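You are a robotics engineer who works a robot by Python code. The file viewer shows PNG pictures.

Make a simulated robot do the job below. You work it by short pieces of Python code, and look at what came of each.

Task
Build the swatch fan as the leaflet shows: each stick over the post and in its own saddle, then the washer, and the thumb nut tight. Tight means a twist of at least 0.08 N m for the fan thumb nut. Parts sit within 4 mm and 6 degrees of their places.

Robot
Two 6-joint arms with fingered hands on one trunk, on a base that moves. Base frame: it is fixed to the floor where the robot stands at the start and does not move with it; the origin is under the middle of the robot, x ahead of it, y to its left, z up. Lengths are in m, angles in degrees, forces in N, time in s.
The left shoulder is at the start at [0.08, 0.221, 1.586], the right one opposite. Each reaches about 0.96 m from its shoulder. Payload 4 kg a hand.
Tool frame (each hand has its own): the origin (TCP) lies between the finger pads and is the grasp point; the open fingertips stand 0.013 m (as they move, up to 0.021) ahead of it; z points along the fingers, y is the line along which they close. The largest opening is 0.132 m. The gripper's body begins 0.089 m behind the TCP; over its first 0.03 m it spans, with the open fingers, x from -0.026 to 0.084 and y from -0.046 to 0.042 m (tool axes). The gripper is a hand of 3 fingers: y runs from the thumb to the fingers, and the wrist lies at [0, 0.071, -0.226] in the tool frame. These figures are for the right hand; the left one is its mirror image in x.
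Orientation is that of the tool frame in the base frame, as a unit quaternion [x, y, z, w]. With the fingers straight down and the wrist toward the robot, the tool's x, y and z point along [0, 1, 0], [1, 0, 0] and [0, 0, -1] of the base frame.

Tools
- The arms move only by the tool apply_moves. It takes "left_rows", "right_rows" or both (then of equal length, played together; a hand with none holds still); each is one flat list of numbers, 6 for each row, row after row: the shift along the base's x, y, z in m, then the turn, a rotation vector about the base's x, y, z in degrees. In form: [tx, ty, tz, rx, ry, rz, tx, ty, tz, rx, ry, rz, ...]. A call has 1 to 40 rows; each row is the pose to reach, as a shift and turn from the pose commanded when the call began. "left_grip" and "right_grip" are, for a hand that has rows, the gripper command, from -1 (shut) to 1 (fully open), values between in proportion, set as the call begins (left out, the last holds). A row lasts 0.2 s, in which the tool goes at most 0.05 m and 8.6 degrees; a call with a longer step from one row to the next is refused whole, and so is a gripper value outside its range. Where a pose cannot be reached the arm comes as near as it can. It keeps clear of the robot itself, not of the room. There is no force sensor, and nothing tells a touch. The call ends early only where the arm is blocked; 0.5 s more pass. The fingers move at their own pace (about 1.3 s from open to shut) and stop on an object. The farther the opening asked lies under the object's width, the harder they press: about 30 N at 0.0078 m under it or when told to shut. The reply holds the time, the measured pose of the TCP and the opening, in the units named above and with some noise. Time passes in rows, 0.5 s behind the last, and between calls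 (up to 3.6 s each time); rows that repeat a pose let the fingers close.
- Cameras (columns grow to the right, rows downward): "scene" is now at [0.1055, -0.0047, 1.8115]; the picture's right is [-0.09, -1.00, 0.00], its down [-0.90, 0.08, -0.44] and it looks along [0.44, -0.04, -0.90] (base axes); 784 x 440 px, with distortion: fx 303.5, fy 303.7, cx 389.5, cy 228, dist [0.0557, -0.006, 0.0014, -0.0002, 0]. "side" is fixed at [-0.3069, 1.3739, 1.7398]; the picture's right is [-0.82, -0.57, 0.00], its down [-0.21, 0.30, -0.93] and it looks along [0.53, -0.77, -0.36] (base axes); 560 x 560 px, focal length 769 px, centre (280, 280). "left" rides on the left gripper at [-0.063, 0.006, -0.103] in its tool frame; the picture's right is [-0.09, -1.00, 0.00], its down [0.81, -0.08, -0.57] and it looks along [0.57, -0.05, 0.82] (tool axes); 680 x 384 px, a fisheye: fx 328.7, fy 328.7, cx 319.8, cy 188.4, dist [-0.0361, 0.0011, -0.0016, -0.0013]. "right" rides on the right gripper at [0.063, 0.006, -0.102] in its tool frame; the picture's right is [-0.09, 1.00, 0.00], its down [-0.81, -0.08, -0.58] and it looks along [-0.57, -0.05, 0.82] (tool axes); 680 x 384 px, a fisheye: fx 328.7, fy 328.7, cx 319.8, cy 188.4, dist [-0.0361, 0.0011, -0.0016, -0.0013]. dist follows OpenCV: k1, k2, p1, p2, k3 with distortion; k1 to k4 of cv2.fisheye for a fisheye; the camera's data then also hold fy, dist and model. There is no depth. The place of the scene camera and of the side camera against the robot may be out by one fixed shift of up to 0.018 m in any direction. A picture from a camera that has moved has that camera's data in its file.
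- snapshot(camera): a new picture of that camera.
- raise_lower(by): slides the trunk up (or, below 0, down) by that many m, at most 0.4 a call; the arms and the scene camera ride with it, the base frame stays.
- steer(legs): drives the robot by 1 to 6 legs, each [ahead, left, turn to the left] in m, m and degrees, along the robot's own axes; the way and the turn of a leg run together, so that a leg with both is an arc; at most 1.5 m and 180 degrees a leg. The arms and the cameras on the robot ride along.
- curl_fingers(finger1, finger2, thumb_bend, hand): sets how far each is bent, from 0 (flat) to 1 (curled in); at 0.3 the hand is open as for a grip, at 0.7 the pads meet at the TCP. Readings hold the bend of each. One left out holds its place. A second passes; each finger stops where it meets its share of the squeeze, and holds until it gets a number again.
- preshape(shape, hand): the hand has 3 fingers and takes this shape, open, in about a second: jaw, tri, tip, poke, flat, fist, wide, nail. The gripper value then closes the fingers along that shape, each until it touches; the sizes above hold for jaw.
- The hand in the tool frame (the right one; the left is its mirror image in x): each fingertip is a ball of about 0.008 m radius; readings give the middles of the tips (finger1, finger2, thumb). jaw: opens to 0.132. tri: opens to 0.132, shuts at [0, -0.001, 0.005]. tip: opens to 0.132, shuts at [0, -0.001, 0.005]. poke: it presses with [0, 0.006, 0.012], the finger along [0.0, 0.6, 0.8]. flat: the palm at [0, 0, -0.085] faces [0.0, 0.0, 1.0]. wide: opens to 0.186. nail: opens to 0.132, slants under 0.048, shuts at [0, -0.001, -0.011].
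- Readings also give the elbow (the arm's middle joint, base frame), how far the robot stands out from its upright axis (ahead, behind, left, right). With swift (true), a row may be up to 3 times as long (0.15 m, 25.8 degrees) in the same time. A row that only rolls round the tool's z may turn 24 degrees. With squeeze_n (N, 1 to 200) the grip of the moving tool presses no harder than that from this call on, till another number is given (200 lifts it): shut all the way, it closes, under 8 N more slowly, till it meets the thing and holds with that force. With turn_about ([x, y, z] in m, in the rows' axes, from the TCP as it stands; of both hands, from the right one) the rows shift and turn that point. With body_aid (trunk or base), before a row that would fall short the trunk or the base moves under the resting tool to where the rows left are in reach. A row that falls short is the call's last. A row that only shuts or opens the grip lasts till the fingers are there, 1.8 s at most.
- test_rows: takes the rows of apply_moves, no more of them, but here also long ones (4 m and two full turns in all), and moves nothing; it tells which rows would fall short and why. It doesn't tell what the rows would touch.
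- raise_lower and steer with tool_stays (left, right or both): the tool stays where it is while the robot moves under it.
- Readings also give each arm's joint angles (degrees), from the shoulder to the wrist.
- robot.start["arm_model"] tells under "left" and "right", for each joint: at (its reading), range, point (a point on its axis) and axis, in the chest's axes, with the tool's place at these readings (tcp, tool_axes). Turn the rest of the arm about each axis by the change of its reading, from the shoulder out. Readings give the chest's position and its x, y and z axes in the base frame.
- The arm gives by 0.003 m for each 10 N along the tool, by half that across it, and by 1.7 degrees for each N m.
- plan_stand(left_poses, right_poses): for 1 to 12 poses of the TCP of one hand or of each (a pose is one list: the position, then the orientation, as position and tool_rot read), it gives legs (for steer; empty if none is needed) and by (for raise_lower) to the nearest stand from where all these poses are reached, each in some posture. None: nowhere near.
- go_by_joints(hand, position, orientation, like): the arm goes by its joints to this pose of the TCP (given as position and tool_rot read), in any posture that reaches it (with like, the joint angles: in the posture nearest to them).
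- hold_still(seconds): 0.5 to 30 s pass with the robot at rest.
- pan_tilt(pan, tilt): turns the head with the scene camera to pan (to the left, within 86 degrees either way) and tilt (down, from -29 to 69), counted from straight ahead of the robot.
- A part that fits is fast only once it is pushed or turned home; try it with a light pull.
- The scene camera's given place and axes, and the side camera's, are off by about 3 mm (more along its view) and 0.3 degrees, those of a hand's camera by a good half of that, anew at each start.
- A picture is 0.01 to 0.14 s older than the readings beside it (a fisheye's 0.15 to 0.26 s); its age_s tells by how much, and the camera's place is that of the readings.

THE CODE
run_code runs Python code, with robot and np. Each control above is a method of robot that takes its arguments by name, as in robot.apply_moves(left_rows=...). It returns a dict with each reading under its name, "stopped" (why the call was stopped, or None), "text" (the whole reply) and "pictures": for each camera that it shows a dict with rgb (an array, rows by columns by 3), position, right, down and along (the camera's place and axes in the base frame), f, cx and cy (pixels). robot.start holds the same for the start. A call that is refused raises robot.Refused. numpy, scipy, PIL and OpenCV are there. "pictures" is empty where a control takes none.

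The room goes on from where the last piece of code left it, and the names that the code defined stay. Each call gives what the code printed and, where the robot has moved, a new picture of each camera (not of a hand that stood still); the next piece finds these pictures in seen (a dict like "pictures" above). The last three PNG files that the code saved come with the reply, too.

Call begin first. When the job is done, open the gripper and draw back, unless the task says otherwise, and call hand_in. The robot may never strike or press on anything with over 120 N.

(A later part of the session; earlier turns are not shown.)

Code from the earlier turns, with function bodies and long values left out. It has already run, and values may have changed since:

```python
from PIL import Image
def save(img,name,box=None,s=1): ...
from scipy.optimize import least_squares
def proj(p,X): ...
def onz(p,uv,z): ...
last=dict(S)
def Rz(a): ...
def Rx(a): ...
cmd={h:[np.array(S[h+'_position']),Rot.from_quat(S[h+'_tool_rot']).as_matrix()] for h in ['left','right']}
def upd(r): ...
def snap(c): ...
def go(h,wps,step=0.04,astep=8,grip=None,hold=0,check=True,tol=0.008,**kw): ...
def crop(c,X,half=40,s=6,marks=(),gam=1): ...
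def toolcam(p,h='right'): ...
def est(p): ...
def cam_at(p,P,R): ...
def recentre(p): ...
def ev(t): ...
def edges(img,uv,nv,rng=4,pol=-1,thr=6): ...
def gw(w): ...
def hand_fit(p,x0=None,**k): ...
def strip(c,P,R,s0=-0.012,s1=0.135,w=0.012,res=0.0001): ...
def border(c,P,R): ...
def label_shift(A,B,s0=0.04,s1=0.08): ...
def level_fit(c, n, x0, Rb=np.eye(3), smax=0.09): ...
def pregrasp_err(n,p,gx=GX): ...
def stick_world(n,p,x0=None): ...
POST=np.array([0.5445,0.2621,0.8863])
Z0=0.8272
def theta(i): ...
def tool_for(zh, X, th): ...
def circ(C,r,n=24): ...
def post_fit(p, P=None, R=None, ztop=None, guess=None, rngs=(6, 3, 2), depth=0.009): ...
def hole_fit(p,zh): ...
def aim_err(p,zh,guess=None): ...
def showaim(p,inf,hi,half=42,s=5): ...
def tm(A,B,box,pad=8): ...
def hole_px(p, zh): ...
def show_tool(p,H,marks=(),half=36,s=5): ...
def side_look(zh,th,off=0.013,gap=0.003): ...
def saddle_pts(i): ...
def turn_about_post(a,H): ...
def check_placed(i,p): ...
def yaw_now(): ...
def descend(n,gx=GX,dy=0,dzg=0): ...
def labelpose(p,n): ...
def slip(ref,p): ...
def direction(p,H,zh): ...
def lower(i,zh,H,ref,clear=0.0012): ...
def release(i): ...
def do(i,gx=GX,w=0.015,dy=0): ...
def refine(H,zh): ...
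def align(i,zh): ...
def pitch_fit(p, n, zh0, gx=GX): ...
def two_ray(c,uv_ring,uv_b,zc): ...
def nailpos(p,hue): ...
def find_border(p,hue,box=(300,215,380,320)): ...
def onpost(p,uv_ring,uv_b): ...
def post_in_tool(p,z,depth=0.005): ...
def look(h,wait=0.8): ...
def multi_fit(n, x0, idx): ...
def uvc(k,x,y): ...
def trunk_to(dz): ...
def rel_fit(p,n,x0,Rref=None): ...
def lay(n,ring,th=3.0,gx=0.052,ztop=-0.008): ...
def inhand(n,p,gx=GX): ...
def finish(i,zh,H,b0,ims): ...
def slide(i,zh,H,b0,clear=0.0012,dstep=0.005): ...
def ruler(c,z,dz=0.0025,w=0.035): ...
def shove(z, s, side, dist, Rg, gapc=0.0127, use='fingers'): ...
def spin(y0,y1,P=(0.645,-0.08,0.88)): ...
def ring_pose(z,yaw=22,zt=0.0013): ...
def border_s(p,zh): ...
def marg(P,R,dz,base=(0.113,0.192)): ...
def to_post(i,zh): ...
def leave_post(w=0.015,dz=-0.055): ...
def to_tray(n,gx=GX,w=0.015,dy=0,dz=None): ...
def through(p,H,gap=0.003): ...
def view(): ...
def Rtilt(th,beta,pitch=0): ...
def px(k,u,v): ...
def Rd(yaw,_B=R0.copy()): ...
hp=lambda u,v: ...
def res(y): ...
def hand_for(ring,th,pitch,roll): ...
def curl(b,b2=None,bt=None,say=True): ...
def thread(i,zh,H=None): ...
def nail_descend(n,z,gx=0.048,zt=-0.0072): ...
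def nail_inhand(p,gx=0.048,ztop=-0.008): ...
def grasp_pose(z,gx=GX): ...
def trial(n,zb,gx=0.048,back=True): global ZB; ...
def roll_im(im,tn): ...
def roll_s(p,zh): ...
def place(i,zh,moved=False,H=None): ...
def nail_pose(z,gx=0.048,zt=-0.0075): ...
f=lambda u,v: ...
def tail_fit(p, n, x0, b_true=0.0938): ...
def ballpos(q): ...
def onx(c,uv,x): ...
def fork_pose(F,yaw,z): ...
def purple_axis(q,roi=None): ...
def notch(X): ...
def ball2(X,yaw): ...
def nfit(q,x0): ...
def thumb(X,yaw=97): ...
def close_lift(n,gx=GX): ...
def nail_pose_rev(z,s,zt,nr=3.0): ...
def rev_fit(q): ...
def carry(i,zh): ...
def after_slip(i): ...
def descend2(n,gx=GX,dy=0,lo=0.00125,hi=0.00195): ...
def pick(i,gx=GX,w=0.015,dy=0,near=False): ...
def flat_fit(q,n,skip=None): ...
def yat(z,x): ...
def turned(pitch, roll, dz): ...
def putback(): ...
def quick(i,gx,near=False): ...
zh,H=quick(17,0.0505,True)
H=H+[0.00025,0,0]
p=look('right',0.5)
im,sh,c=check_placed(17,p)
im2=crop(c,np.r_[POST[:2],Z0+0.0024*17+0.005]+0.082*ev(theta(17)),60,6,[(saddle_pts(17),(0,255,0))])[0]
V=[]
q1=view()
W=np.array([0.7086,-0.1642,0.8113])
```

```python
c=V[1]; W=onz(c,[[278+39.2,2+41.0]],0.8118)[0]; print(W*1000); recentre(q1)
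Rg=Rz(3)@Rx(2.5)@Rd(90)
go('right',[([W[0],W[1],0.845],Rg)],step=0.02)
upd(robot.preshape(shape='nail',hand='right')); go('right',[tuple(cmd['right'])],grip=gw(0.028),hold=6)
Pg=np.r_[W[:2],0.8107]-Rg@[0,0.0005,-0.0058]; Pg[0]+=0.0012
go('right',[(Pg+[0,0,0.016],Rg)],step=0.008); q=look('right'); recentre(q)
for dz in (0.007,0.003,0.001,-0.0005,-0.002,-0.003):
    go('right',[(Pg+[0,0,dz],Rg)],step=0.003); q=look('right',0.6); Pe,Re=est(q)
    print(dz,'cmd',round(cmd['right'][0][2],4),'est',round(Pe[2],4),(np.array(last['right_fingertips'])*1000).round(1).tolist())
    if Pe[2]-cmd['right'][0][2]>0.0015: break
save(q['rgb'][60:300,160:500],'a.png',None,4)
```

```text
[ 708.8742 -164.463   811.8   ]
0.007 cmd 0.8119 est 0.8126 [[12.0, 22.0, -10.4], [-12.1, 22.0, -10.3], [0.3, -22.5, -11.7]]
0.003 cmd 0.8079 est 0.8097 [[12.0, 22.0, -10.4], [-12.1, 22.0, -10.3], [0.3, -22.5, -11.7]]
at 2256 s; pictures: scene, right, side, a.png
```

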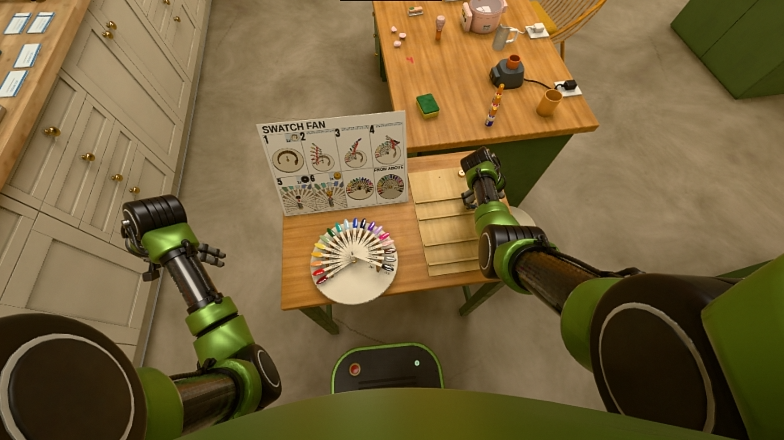

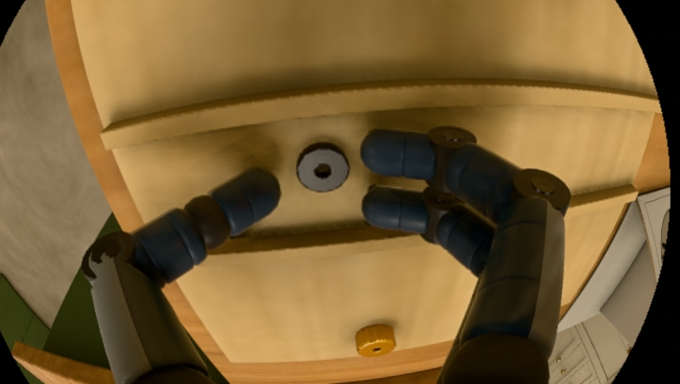

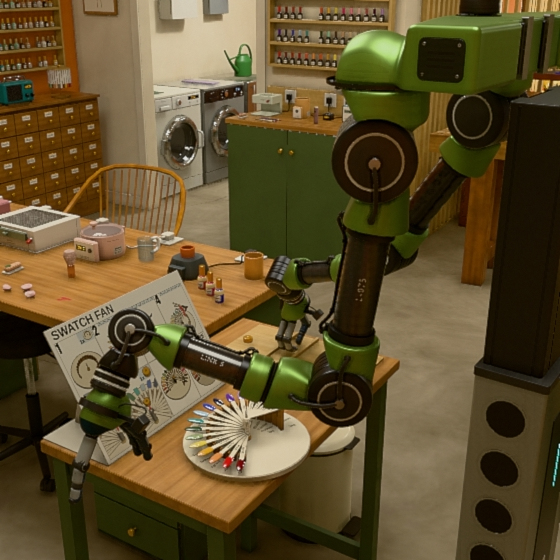

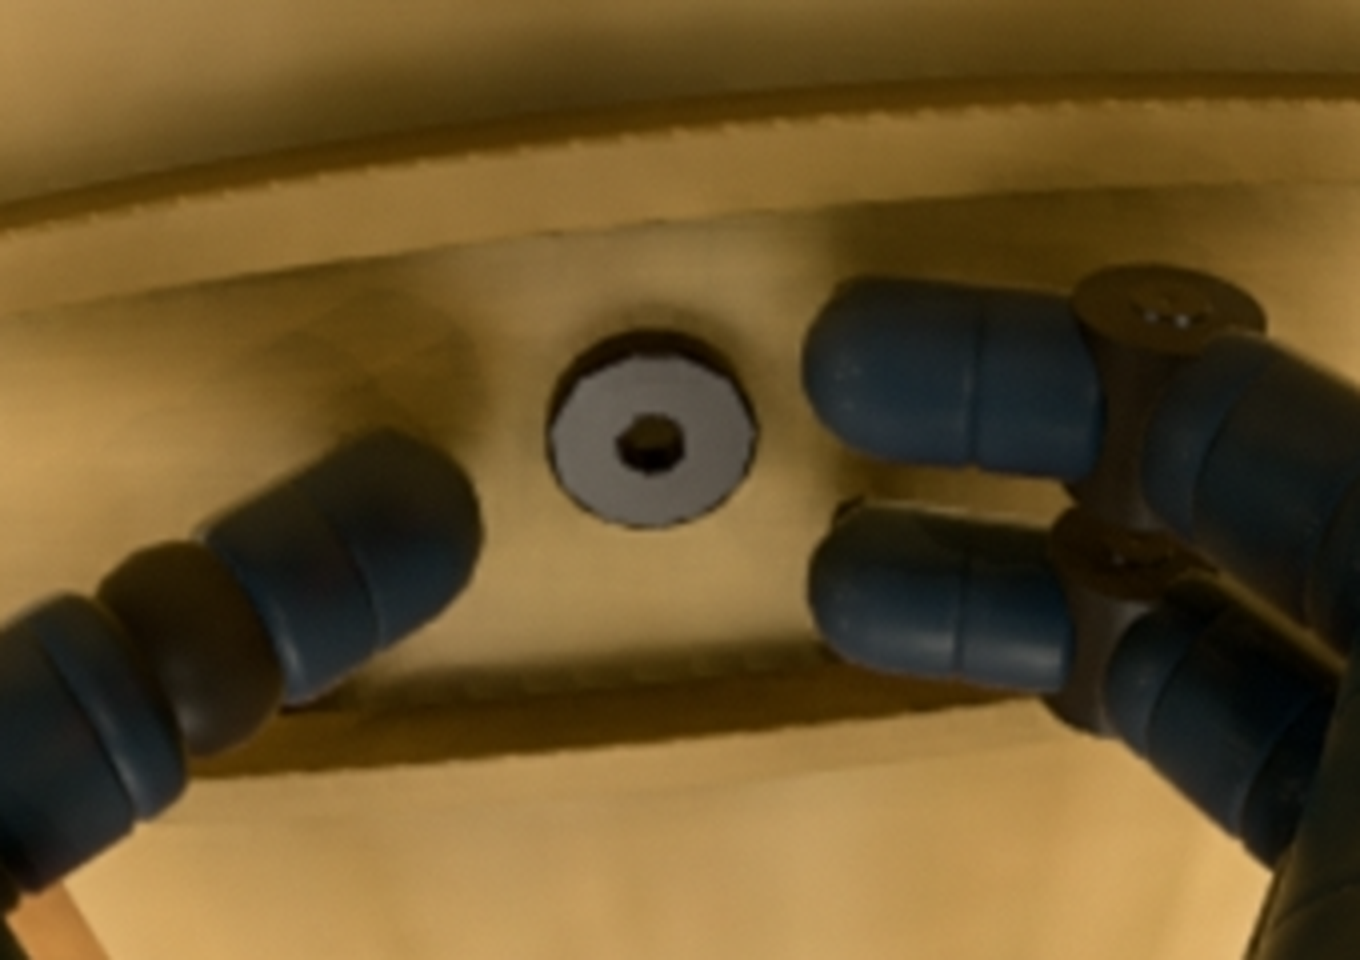

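```python
def wfit(c,W0,R0_=0.0096,zfree=False):
    # top face of the washer: far half of the outer edge and the near half of the hole
    img=c['rgb'].astype(float).mean(2); W=np.array(W0,float); d=W[:2]-c['position'][:2]; a0=np.arctan2(d[1],d[0])
    t=a0+np.radians(np.arange(-85,86,8)); N=np.c_[np.cos(t),np.sin(t),0*t]; r=R0_
    for rng in (5,2.5):
        X=W+r*N; uv=proj(c,X); nv=proj(c,X+N*1e-4)-uv; nv/=np.linalg.norm(nv,axis=1,keepdims=True)
        d_,ok=edges(img,uv,nv,rng,1,4); tgt=uv+nv*d_[:,None]
        s=least_squares(lambda v:np.r_[((proj(c,W+[v[0]/1e3,v[1]/1e3,0]+v[2]/1e3*N)-tgt)*nv).sum(1)[ok]/0.3,(v[2]-R0_*1e3)/0.15],[0,0,r*1e3],loss='cauchy')
        W=W+[s.x[0]/1e3,s.x[1]/1e3,0]; r=s.x[2]/1e3
    return W,r,int(ok.sum())
c=cam_at(q,*est(q)); W2,r_,n_=wfit(c,onz(c,[[322.75,170.25]],0.8118)[0]); print(W2*1000,r_,n_,onz(c,[[322.75,170.25]],0.8118)*1000); recentre(q)
Pg=np.r_[W2[:2],0.8107]-Rg@[0,0.001,-0.0058]
for dz in (0.002,0.0005,-0.001,-0.002,-0.003):
    go('right',[(Pg+[0,0,dz],Rg)],step=0.003); q=look('right',0.6); Pe,Re=est(q)
    print(dz,'cmd',round(cmd['right'][0][2],4),'est',round(Pe[2],4),(np.array(last['right_fingertips'])*1000).round(1).tolist())
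    if Pe[2]-cmd['right'][0][2]>0.0015 and dz<0: break
save(q['rgb'][60:300,160:500],'a.png',None,4)
c=cam_at(q,*est(q)); W3,r_,n_=wfit(c,W2); print((W3-Pe)@Re*1000)
```

```text
[ 710.168  -164.2262  811.8   ] 0.010038531266905924 22 [[ 710.1219 -164.1275  811.8   ]]
0.002 cmd 0.8069 est 0.8063 [[12.0, 22.0, -10.4], [-12.1, 22.0, -10.3], [0.3, -22.5, -11.7]]
0.0005 cmd 0.8054 est 0.8053 [[12.0, 22.0, -10.4], [-12.1, 22.0, -10.3], [0.3, -22.5, -11.7]]
-0.001 cmd 0.8039 est 0.8045 [[12.0, 22.0, -10.4], [-12.1, 22.0, -10.3], [0.2, -22.9, -12.0]]
-0.002 cmd 0.8029 est 0.8052 [[12.0, 22.0, -10.4], [-12.1, 22.0, -10.3], [0.2, -22.9, -12.0]]
[ 0.8057  0.7904 -6.5587]
at 2261 s; pictures: scene, right, side, a.png
```

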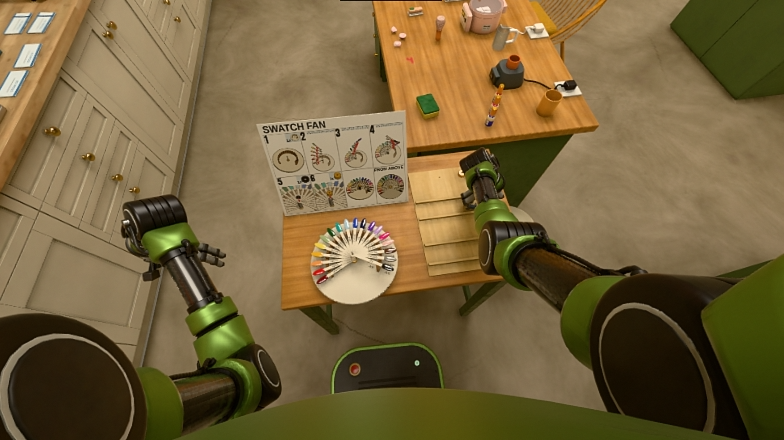

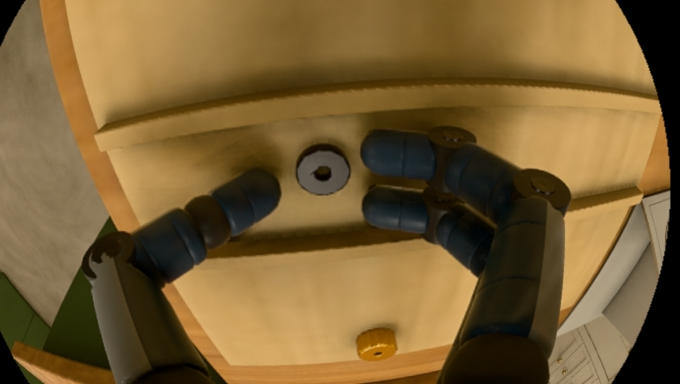

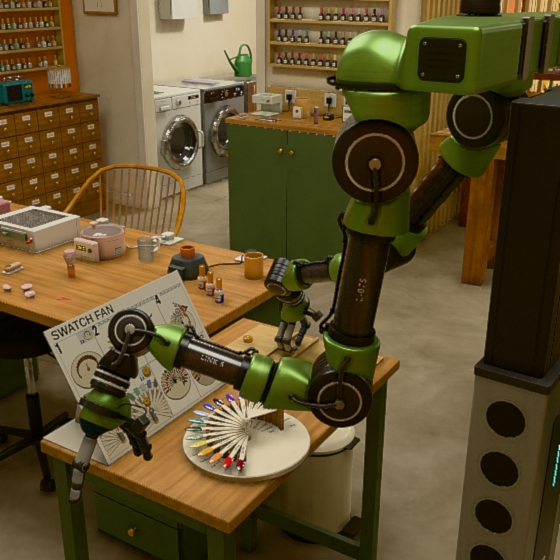

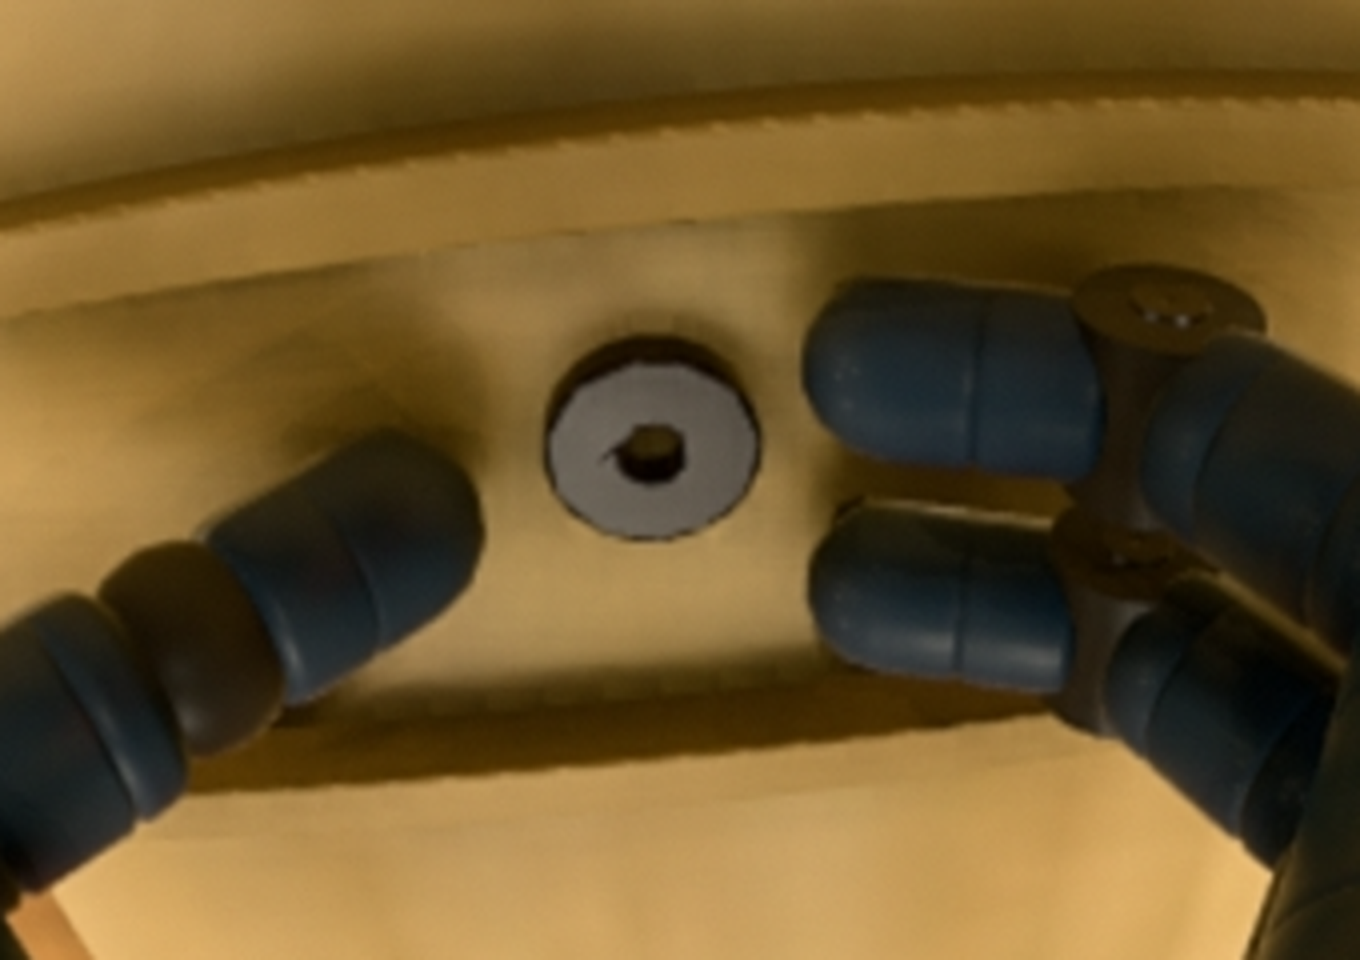

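```python
go('right',[tuple(cmd['right'])],grip=-1,hold=1,squeeze_n=5); q0=look('right',0.6); print(last['right_gripper_width'],last['right_fingertips'],est(q0)[0])
P,R=cmd['right']; go('right',[(P+[0,0,0.012],R)],step=0.006); q1=look('right',1.0); print(last['right_gripper_width'],last['right_fingertips'])
save(np.hstack([(255*(q['rgb'][110:250,250:400]/255.)**0.7).astype(np.uint8) for q in (q0,q1)]),'a.png',None,5)
```

```text
0.0101 [[0.012, 0.0128, -0.0098], [-0.0117, 0.0124, -0.0106], [-0.0002, -0.014, -0.0129]] [ 0.7118 -0.165   0.8031]
0.0085 [[0.0121, 0.0115, -0.0113], [-0.0114, 0.0102, -0.0104], [0.0001, -0.0123, -0.0134]]
at 2265 s; pictures: scene, right, side, a.png
```

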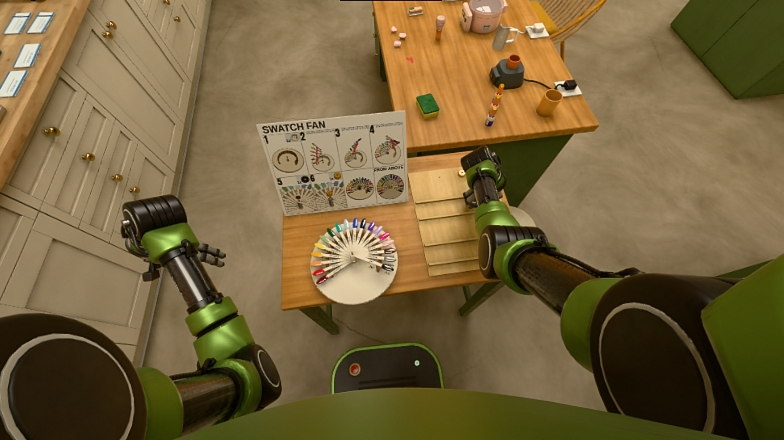

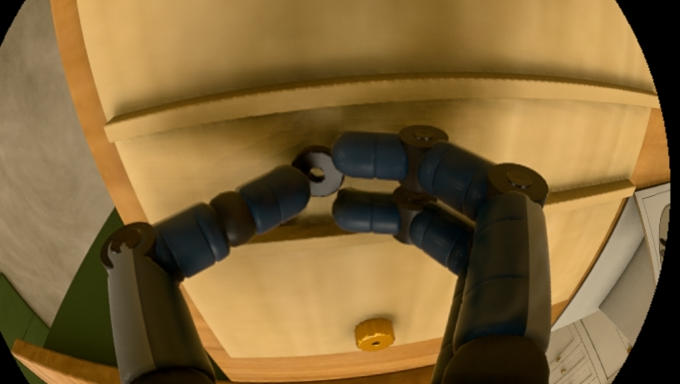

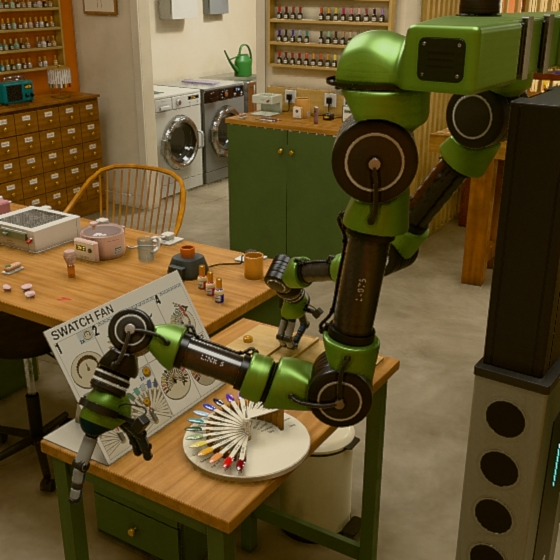

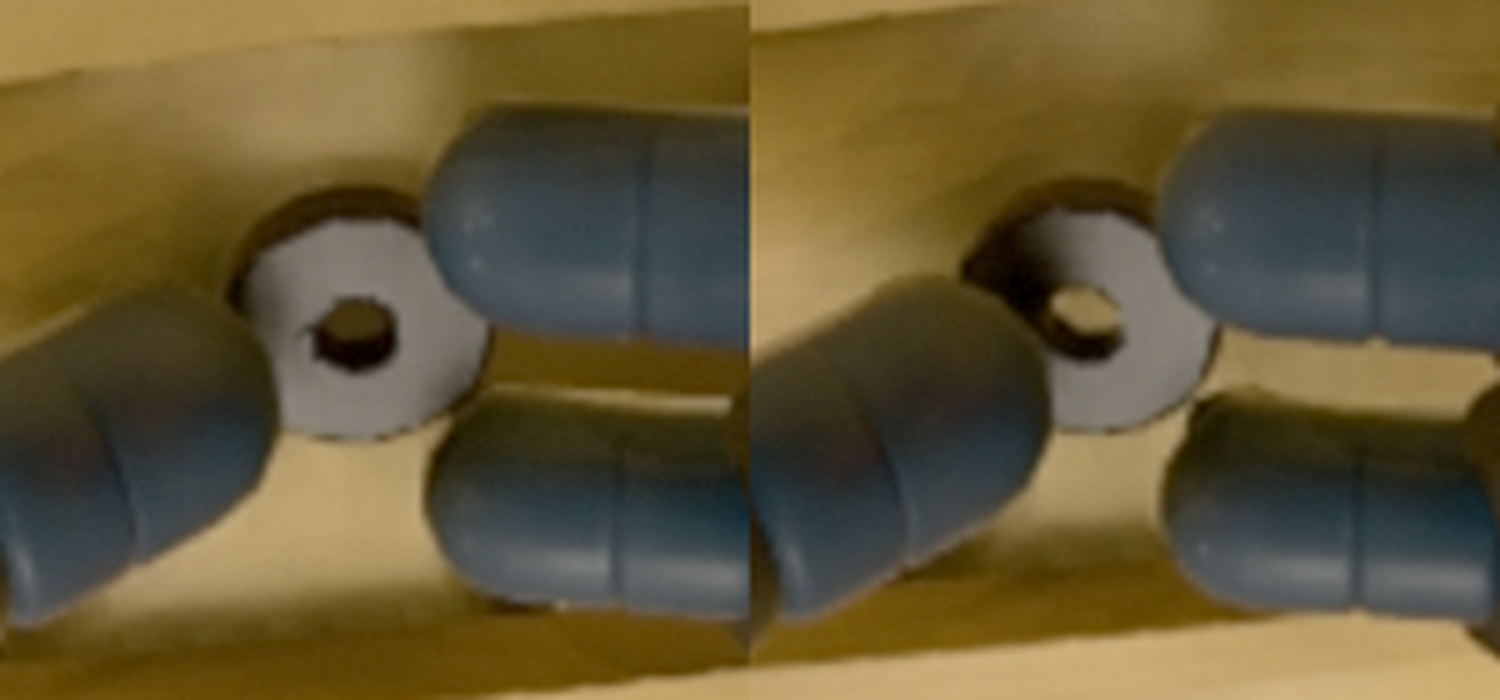

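```python
def wtool(q,W0):
    c=toolcam(q); img=q['rgb'].astype(float).mean(2); W=np.array(W0,float)
    t=np.radians(np.r_[np.arange(112,200,6)]); N=np.c_[np.cos(t),np.sin(t),0*t]   # far edge, towards the fingers
    t2=np.radians(np.arange(-42,21,6)); N2=np.c_[np.cos(t2),np.sin(t2),0*t2]      # near edge: the underside's rim
    def pts(v): Wc=np.array([v[0],v[1],v[2]])/1e3; return np.vstack([Wc+WR*N,Wc+[0,0,WT]+WR*N2])
    NN=np.vstack([N,N2]); v=W*1e3
    for rng in (4,2):
        X=pts(v); uv=proj(c,X); nv=proj(c,X+NN*1e-4)-uv; nv/=np.linalg.norm(nv,axis=1,keepdims=True)
        d_,ok=edges(img,uv,nv,rng,1,4); tgt=uv+nv*d_[:,None]
        s=least_squares(lambda v:np.r_[((proj(c,pts(v))-tgt)*nv).sum(1)[ok]/0.3,(v[2]-W0[2]*1e3)/0.3],v,loss='cauchy'); v=s.x
    return v/1e3,int((abs(s.fun[:-1])<2).sum()),pts(v)
WR=0.0099; WT=0.0035
c=toolcam(q1); Wt=onz(c,[[317,174.4]],-0.0075)[0]; print(Wt*1000)
for k in range(3):
    q=look('right',1.2); Wk,n_,X=wtool(q,Wt); print((Wk*1000).round(2),n_,last['right_gripper_width'])
t=np.arange(0,6.3,0.25); circ=np.c_[np.cos(t),np.sin(t),0*t]
save(crop(c|{'rgb':q['rgb']},Wk,40,12,[(X,(0,0,255)),(Wk+0.0031*circ,(255,0,0))],gam=0.6)[0],'a.png')
for z_ in (0.868,0.887,0.90): print(z_,[round(float(marg([*POST[:2],z_],Rd(y),-0.003))) for y in range(-150,181,30)])
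```

```text
[ 0.9688 -1.2564 -7.5   ]
[ 1.68 -1.25 -8.58] 21 0.008
[ 1.6  -1.04 -8.39] 25 0.0079
[ 1.87 -1.08 -8.8 ] 24 0.0079
0.868 [10, 29, 57, 39, 25, 18, 10, 19, 20, 29, 45, 55]
0.887 [9, 27, 54, 36, 21, 12, 9, 10, 15, 26, 42, 52]
0.9 [8, 26, 52, 34, 19, 9, 5, 6, 12, 24, 40, 50]
at 2268 s; pictures: scene, side, a.png
```

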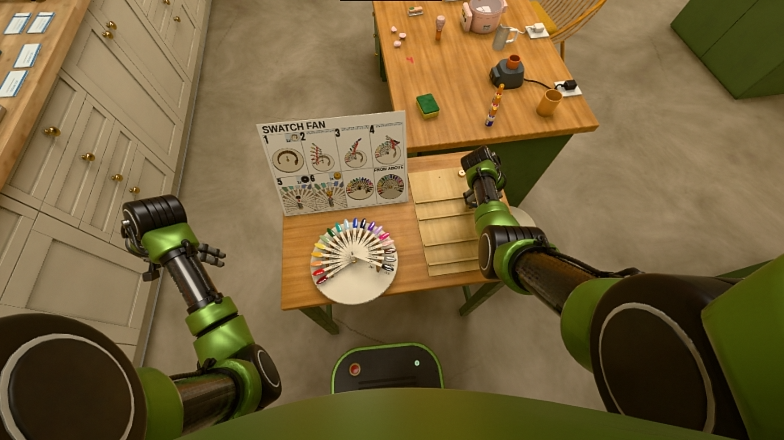

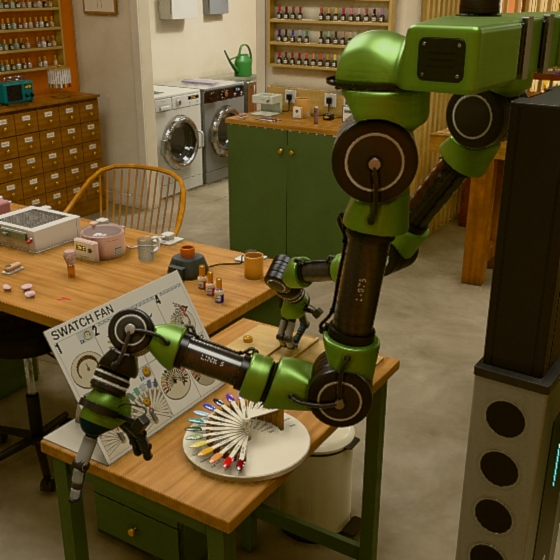

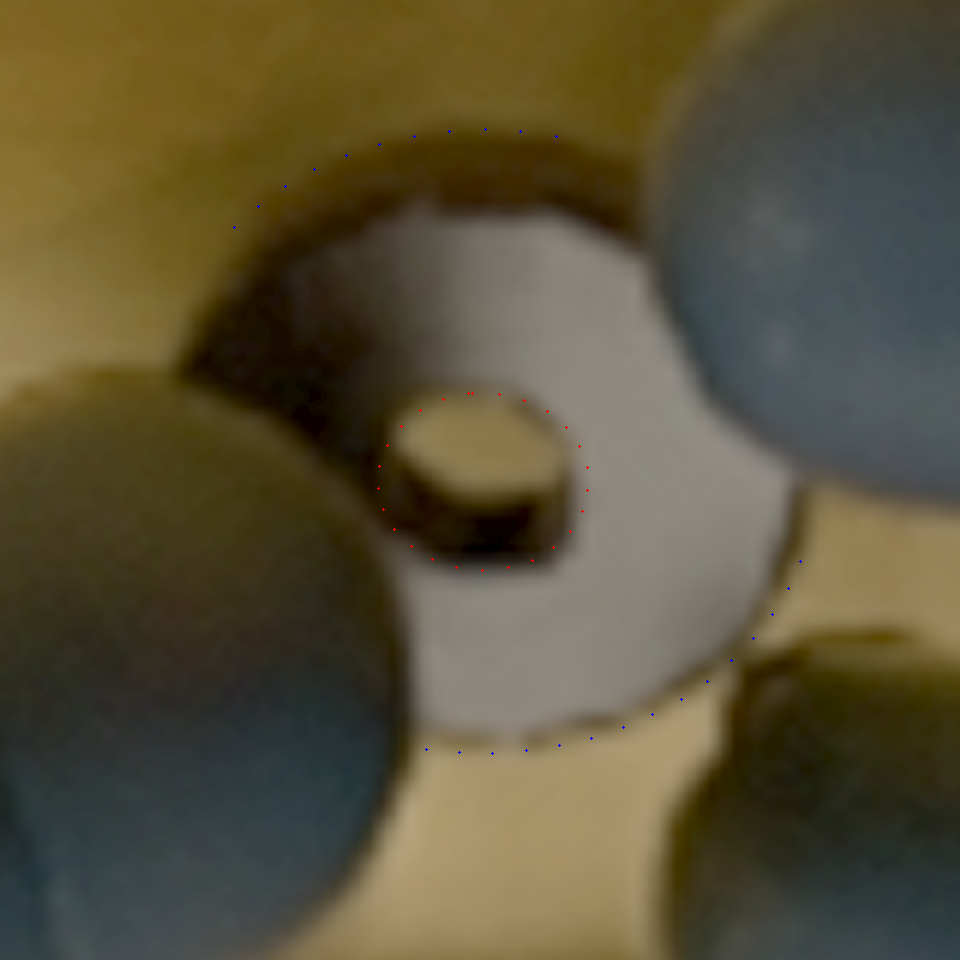

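```python
Wh=np.array([0.0014,-0.0013,-0.0083])
P,R=cmd['right']
go('right',[(P+[0,0,0.035],R),([0.61,-0.02,0.86],R)],step=0.02); trunk_to(-0.003)
def wpose(dxy,gap): return np.r_[POST[:2]+dxy,POST[2]+gap+WT]-Rg@Wh,Rg
off=-0.016*Rg[:2,0]
go('right',[([0.59,0.10,0.89],Rg),(wpose(off,0.008))],step=0.02); recentre(look('right'))
go('right',[wpose(off,0.003)],step=0.003); q=look('right'); Pe,Re=est(q); xy,inf=post_fit(q,Pe,Re,depth=0.006); print(xy*1000,inf['n'],inf['of'],Pe-cmd['right'][0])
Wk,n_,X=wtool(q,Wh); print((Wk*1000).round(2),n_,last['right_gripper_width'])
save(crop(toolcam(q),[0.008,-0.001,-0.004],50,10,[(X,(0,0,255)),(Wh+0.003*circ,(255,0,0)),((inf['X']-Pe)@Re,(0,255,0))],gam=0.7)[0],'a.png')
```

```text
trunk -0.003 [ 0.7  0.1 -1.4]
[542.6342 263.4164] 12 29 [ 0.0003 -0.0009 -0.0001]
[ 1.9  -0.99 -8.98] 20 0.0077
at 2281 s; pictures: scene, right, left, side, a.png
```

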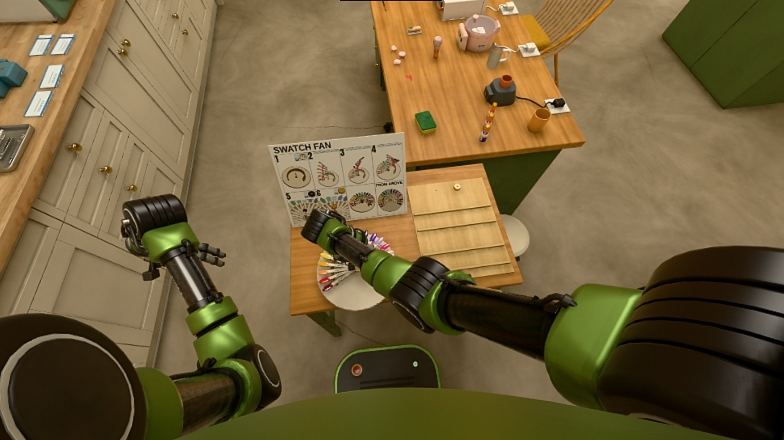

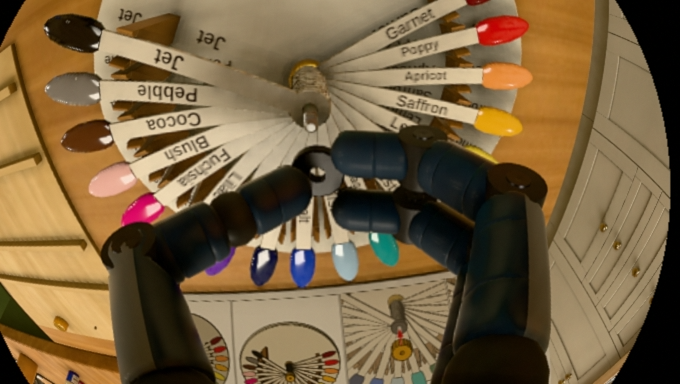

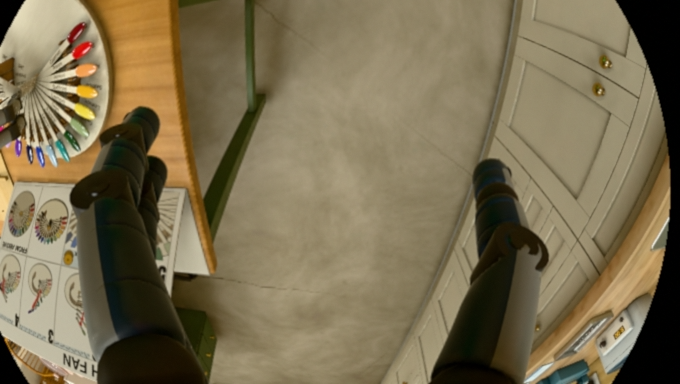

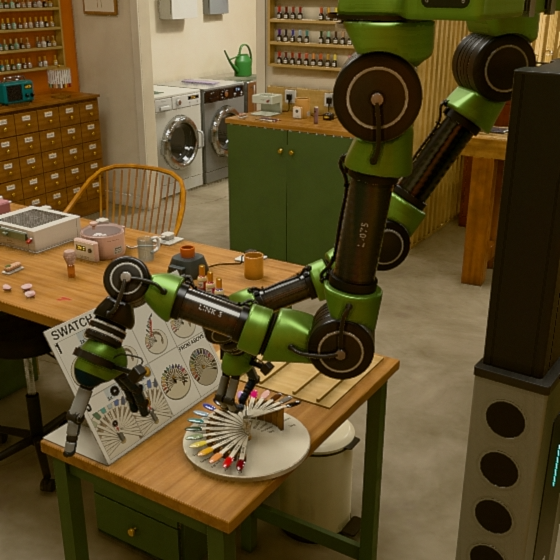

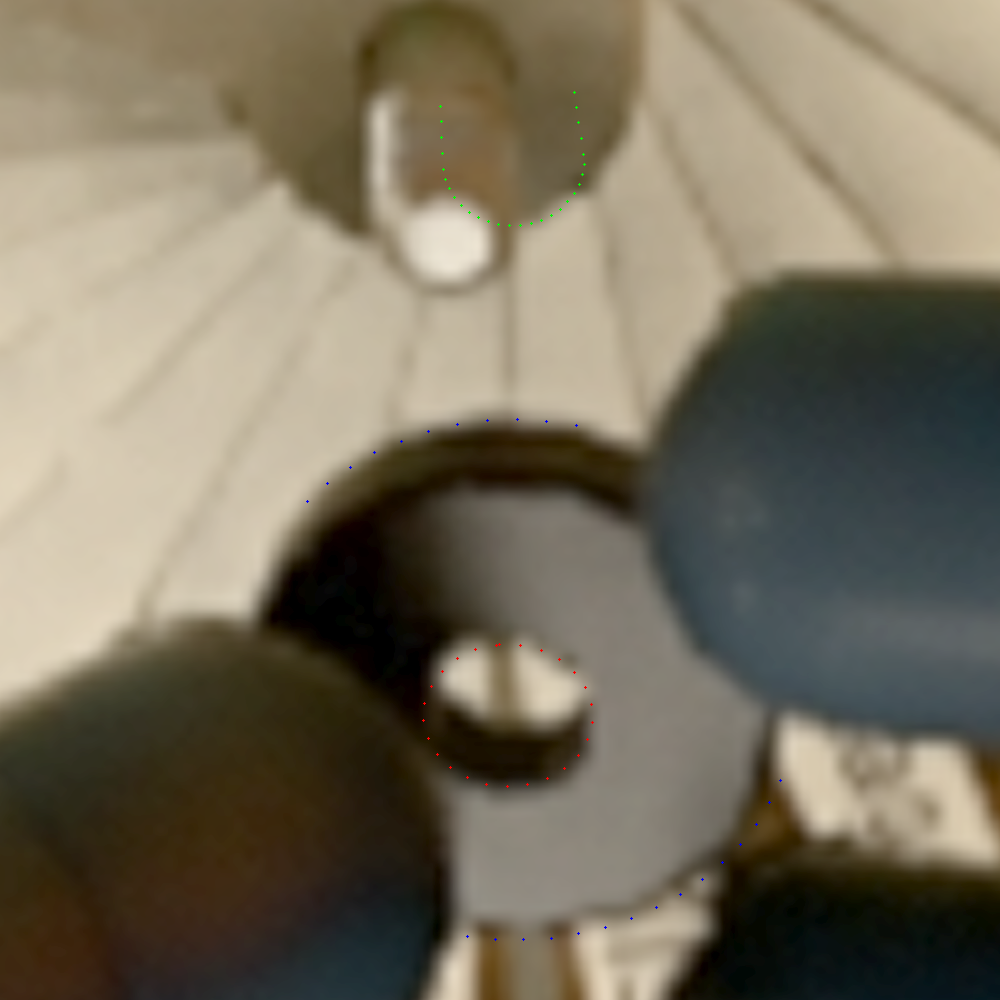

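```python
ct=toolcam(q); _,(u0,v0,s_)=crop(ct,[0.008,-0.001,-0.004],50,10); uv=[u0+44.8,v0+24.2]
cw=cam_at(q,Pe,Re); T=onz(cw,[uv],POST[2])[0]; print('post',T*1000)
e=T[:2]-(Pe+Re@Wh)[:2]; print(e*1000)
Pn=cmd['right'][0]+np.r_[e,0]
go('right',[(Pn,Rg)],step=0.004); q1=look('right',0.6)
go('right',[(Pn-[0,0,0.0028],Rg)],step=0.0015); q2=look('right',0.6)
ims=[]
for qq in (q1,q2):
    Pe,Re=est(qq); Tt=(T-Pe)@Re; print((Tt*1000).round(1))
    ims.append(crop(toolcam(qq),Wh,32,12,[(Wh+0.003*circ,(255,0,0)),(Tt+0.0014*circ,(0,255,0))],gam=0.7)[0])
save(np.hstack(ims),'a.png')
```

```text
post [545.1321 260.9839 886.3   ]
[-15.6845  -1.1012]
[ 0.8 -1.  -0.7]
[ 1.2 -0.9 -3.7]
at 2285 s; pictures: scene, right, side, a.png
```

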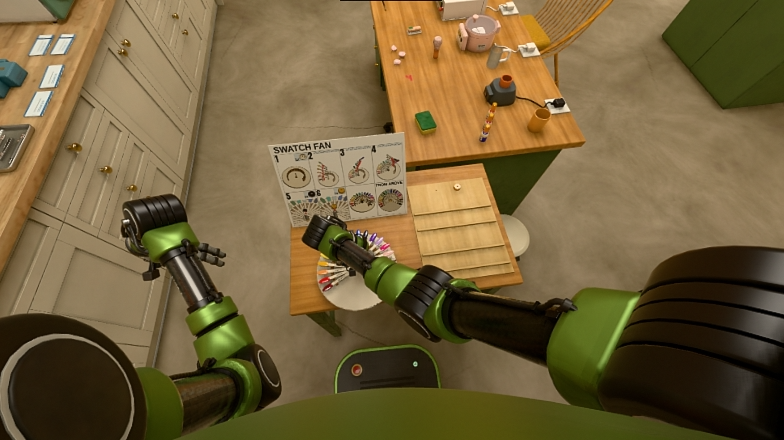

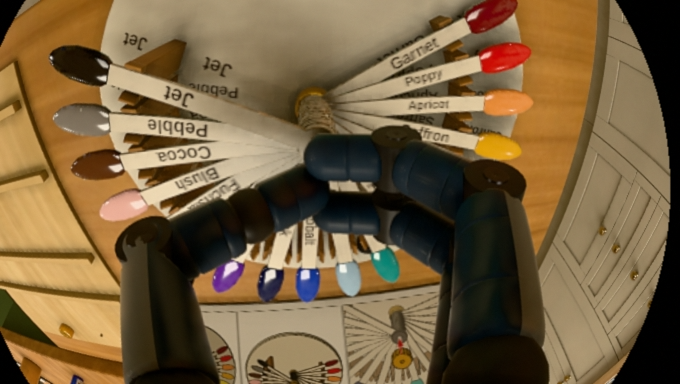

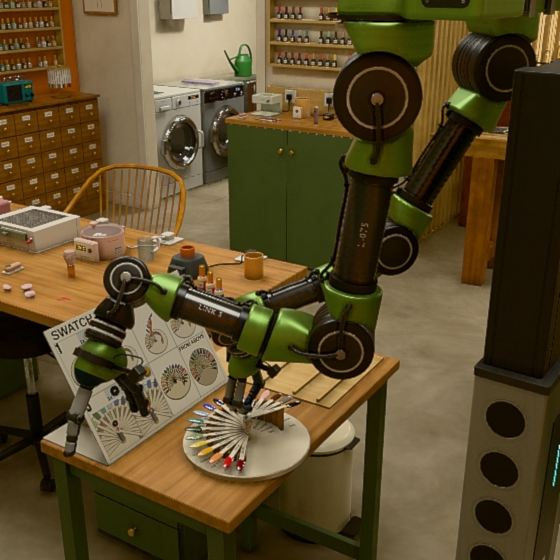

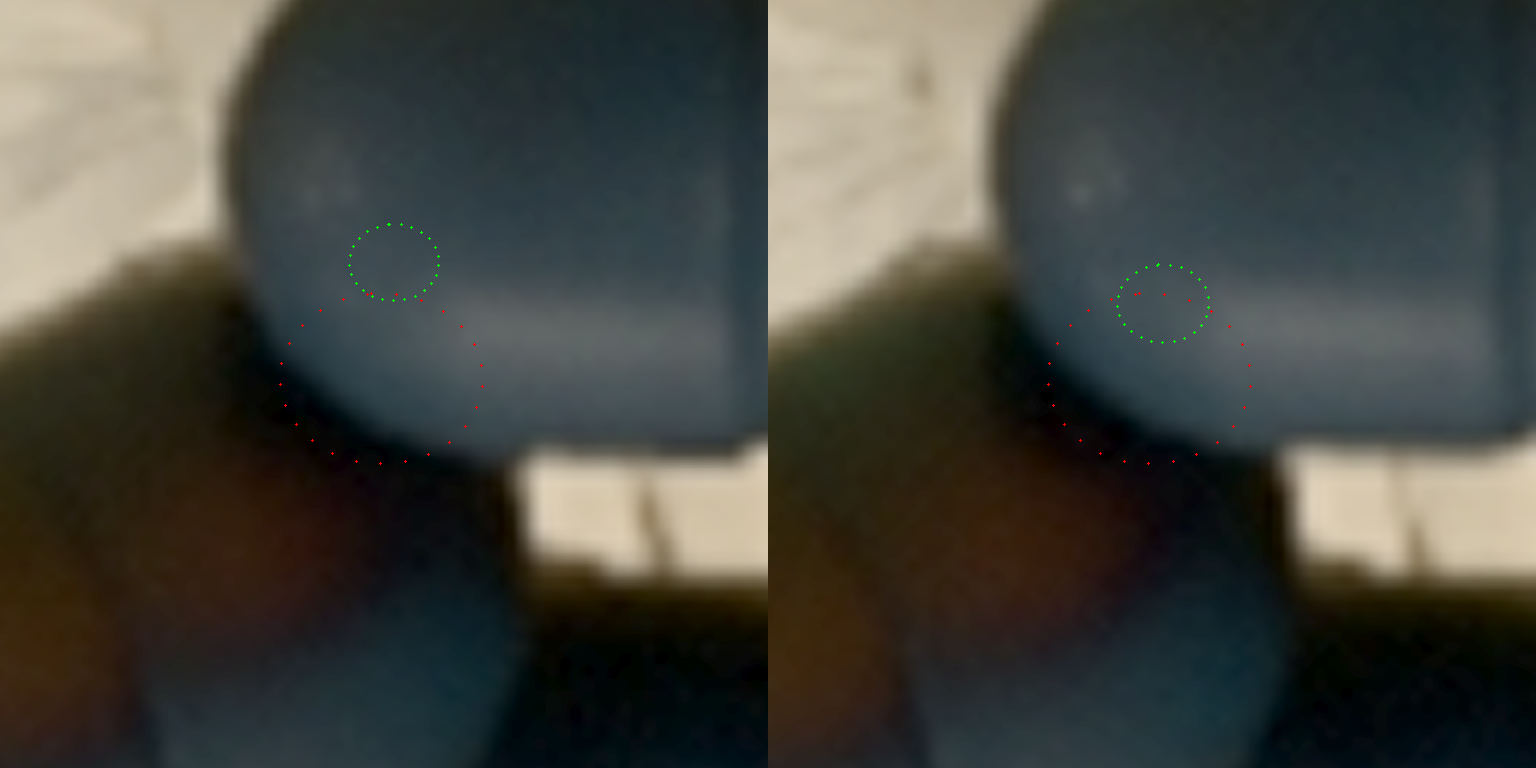

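```python
P,R=cmd['right']; go('right',[(P+[0,0,0.008],R),(P+[0.035,0,0.018],Rd(93))],step=0.006,grip=gw(0.05),hold=3)
q=look('right'); save(q['rgb'],'a.png',None,2)
s=snap('scene'); sd=snap('side')
im,_=crop(s,[0.57,0.2,0.84],half=80,s=6); Image.fromarray(im).save('b.png')
im,_=crop(sd,[0.55,0.24,0.84],half=80,s=6); Image.fromarray(im).save('c.png')
```

```text
at 2290 s; pictures: scene, right, side, a.png, b.png, c.png
```

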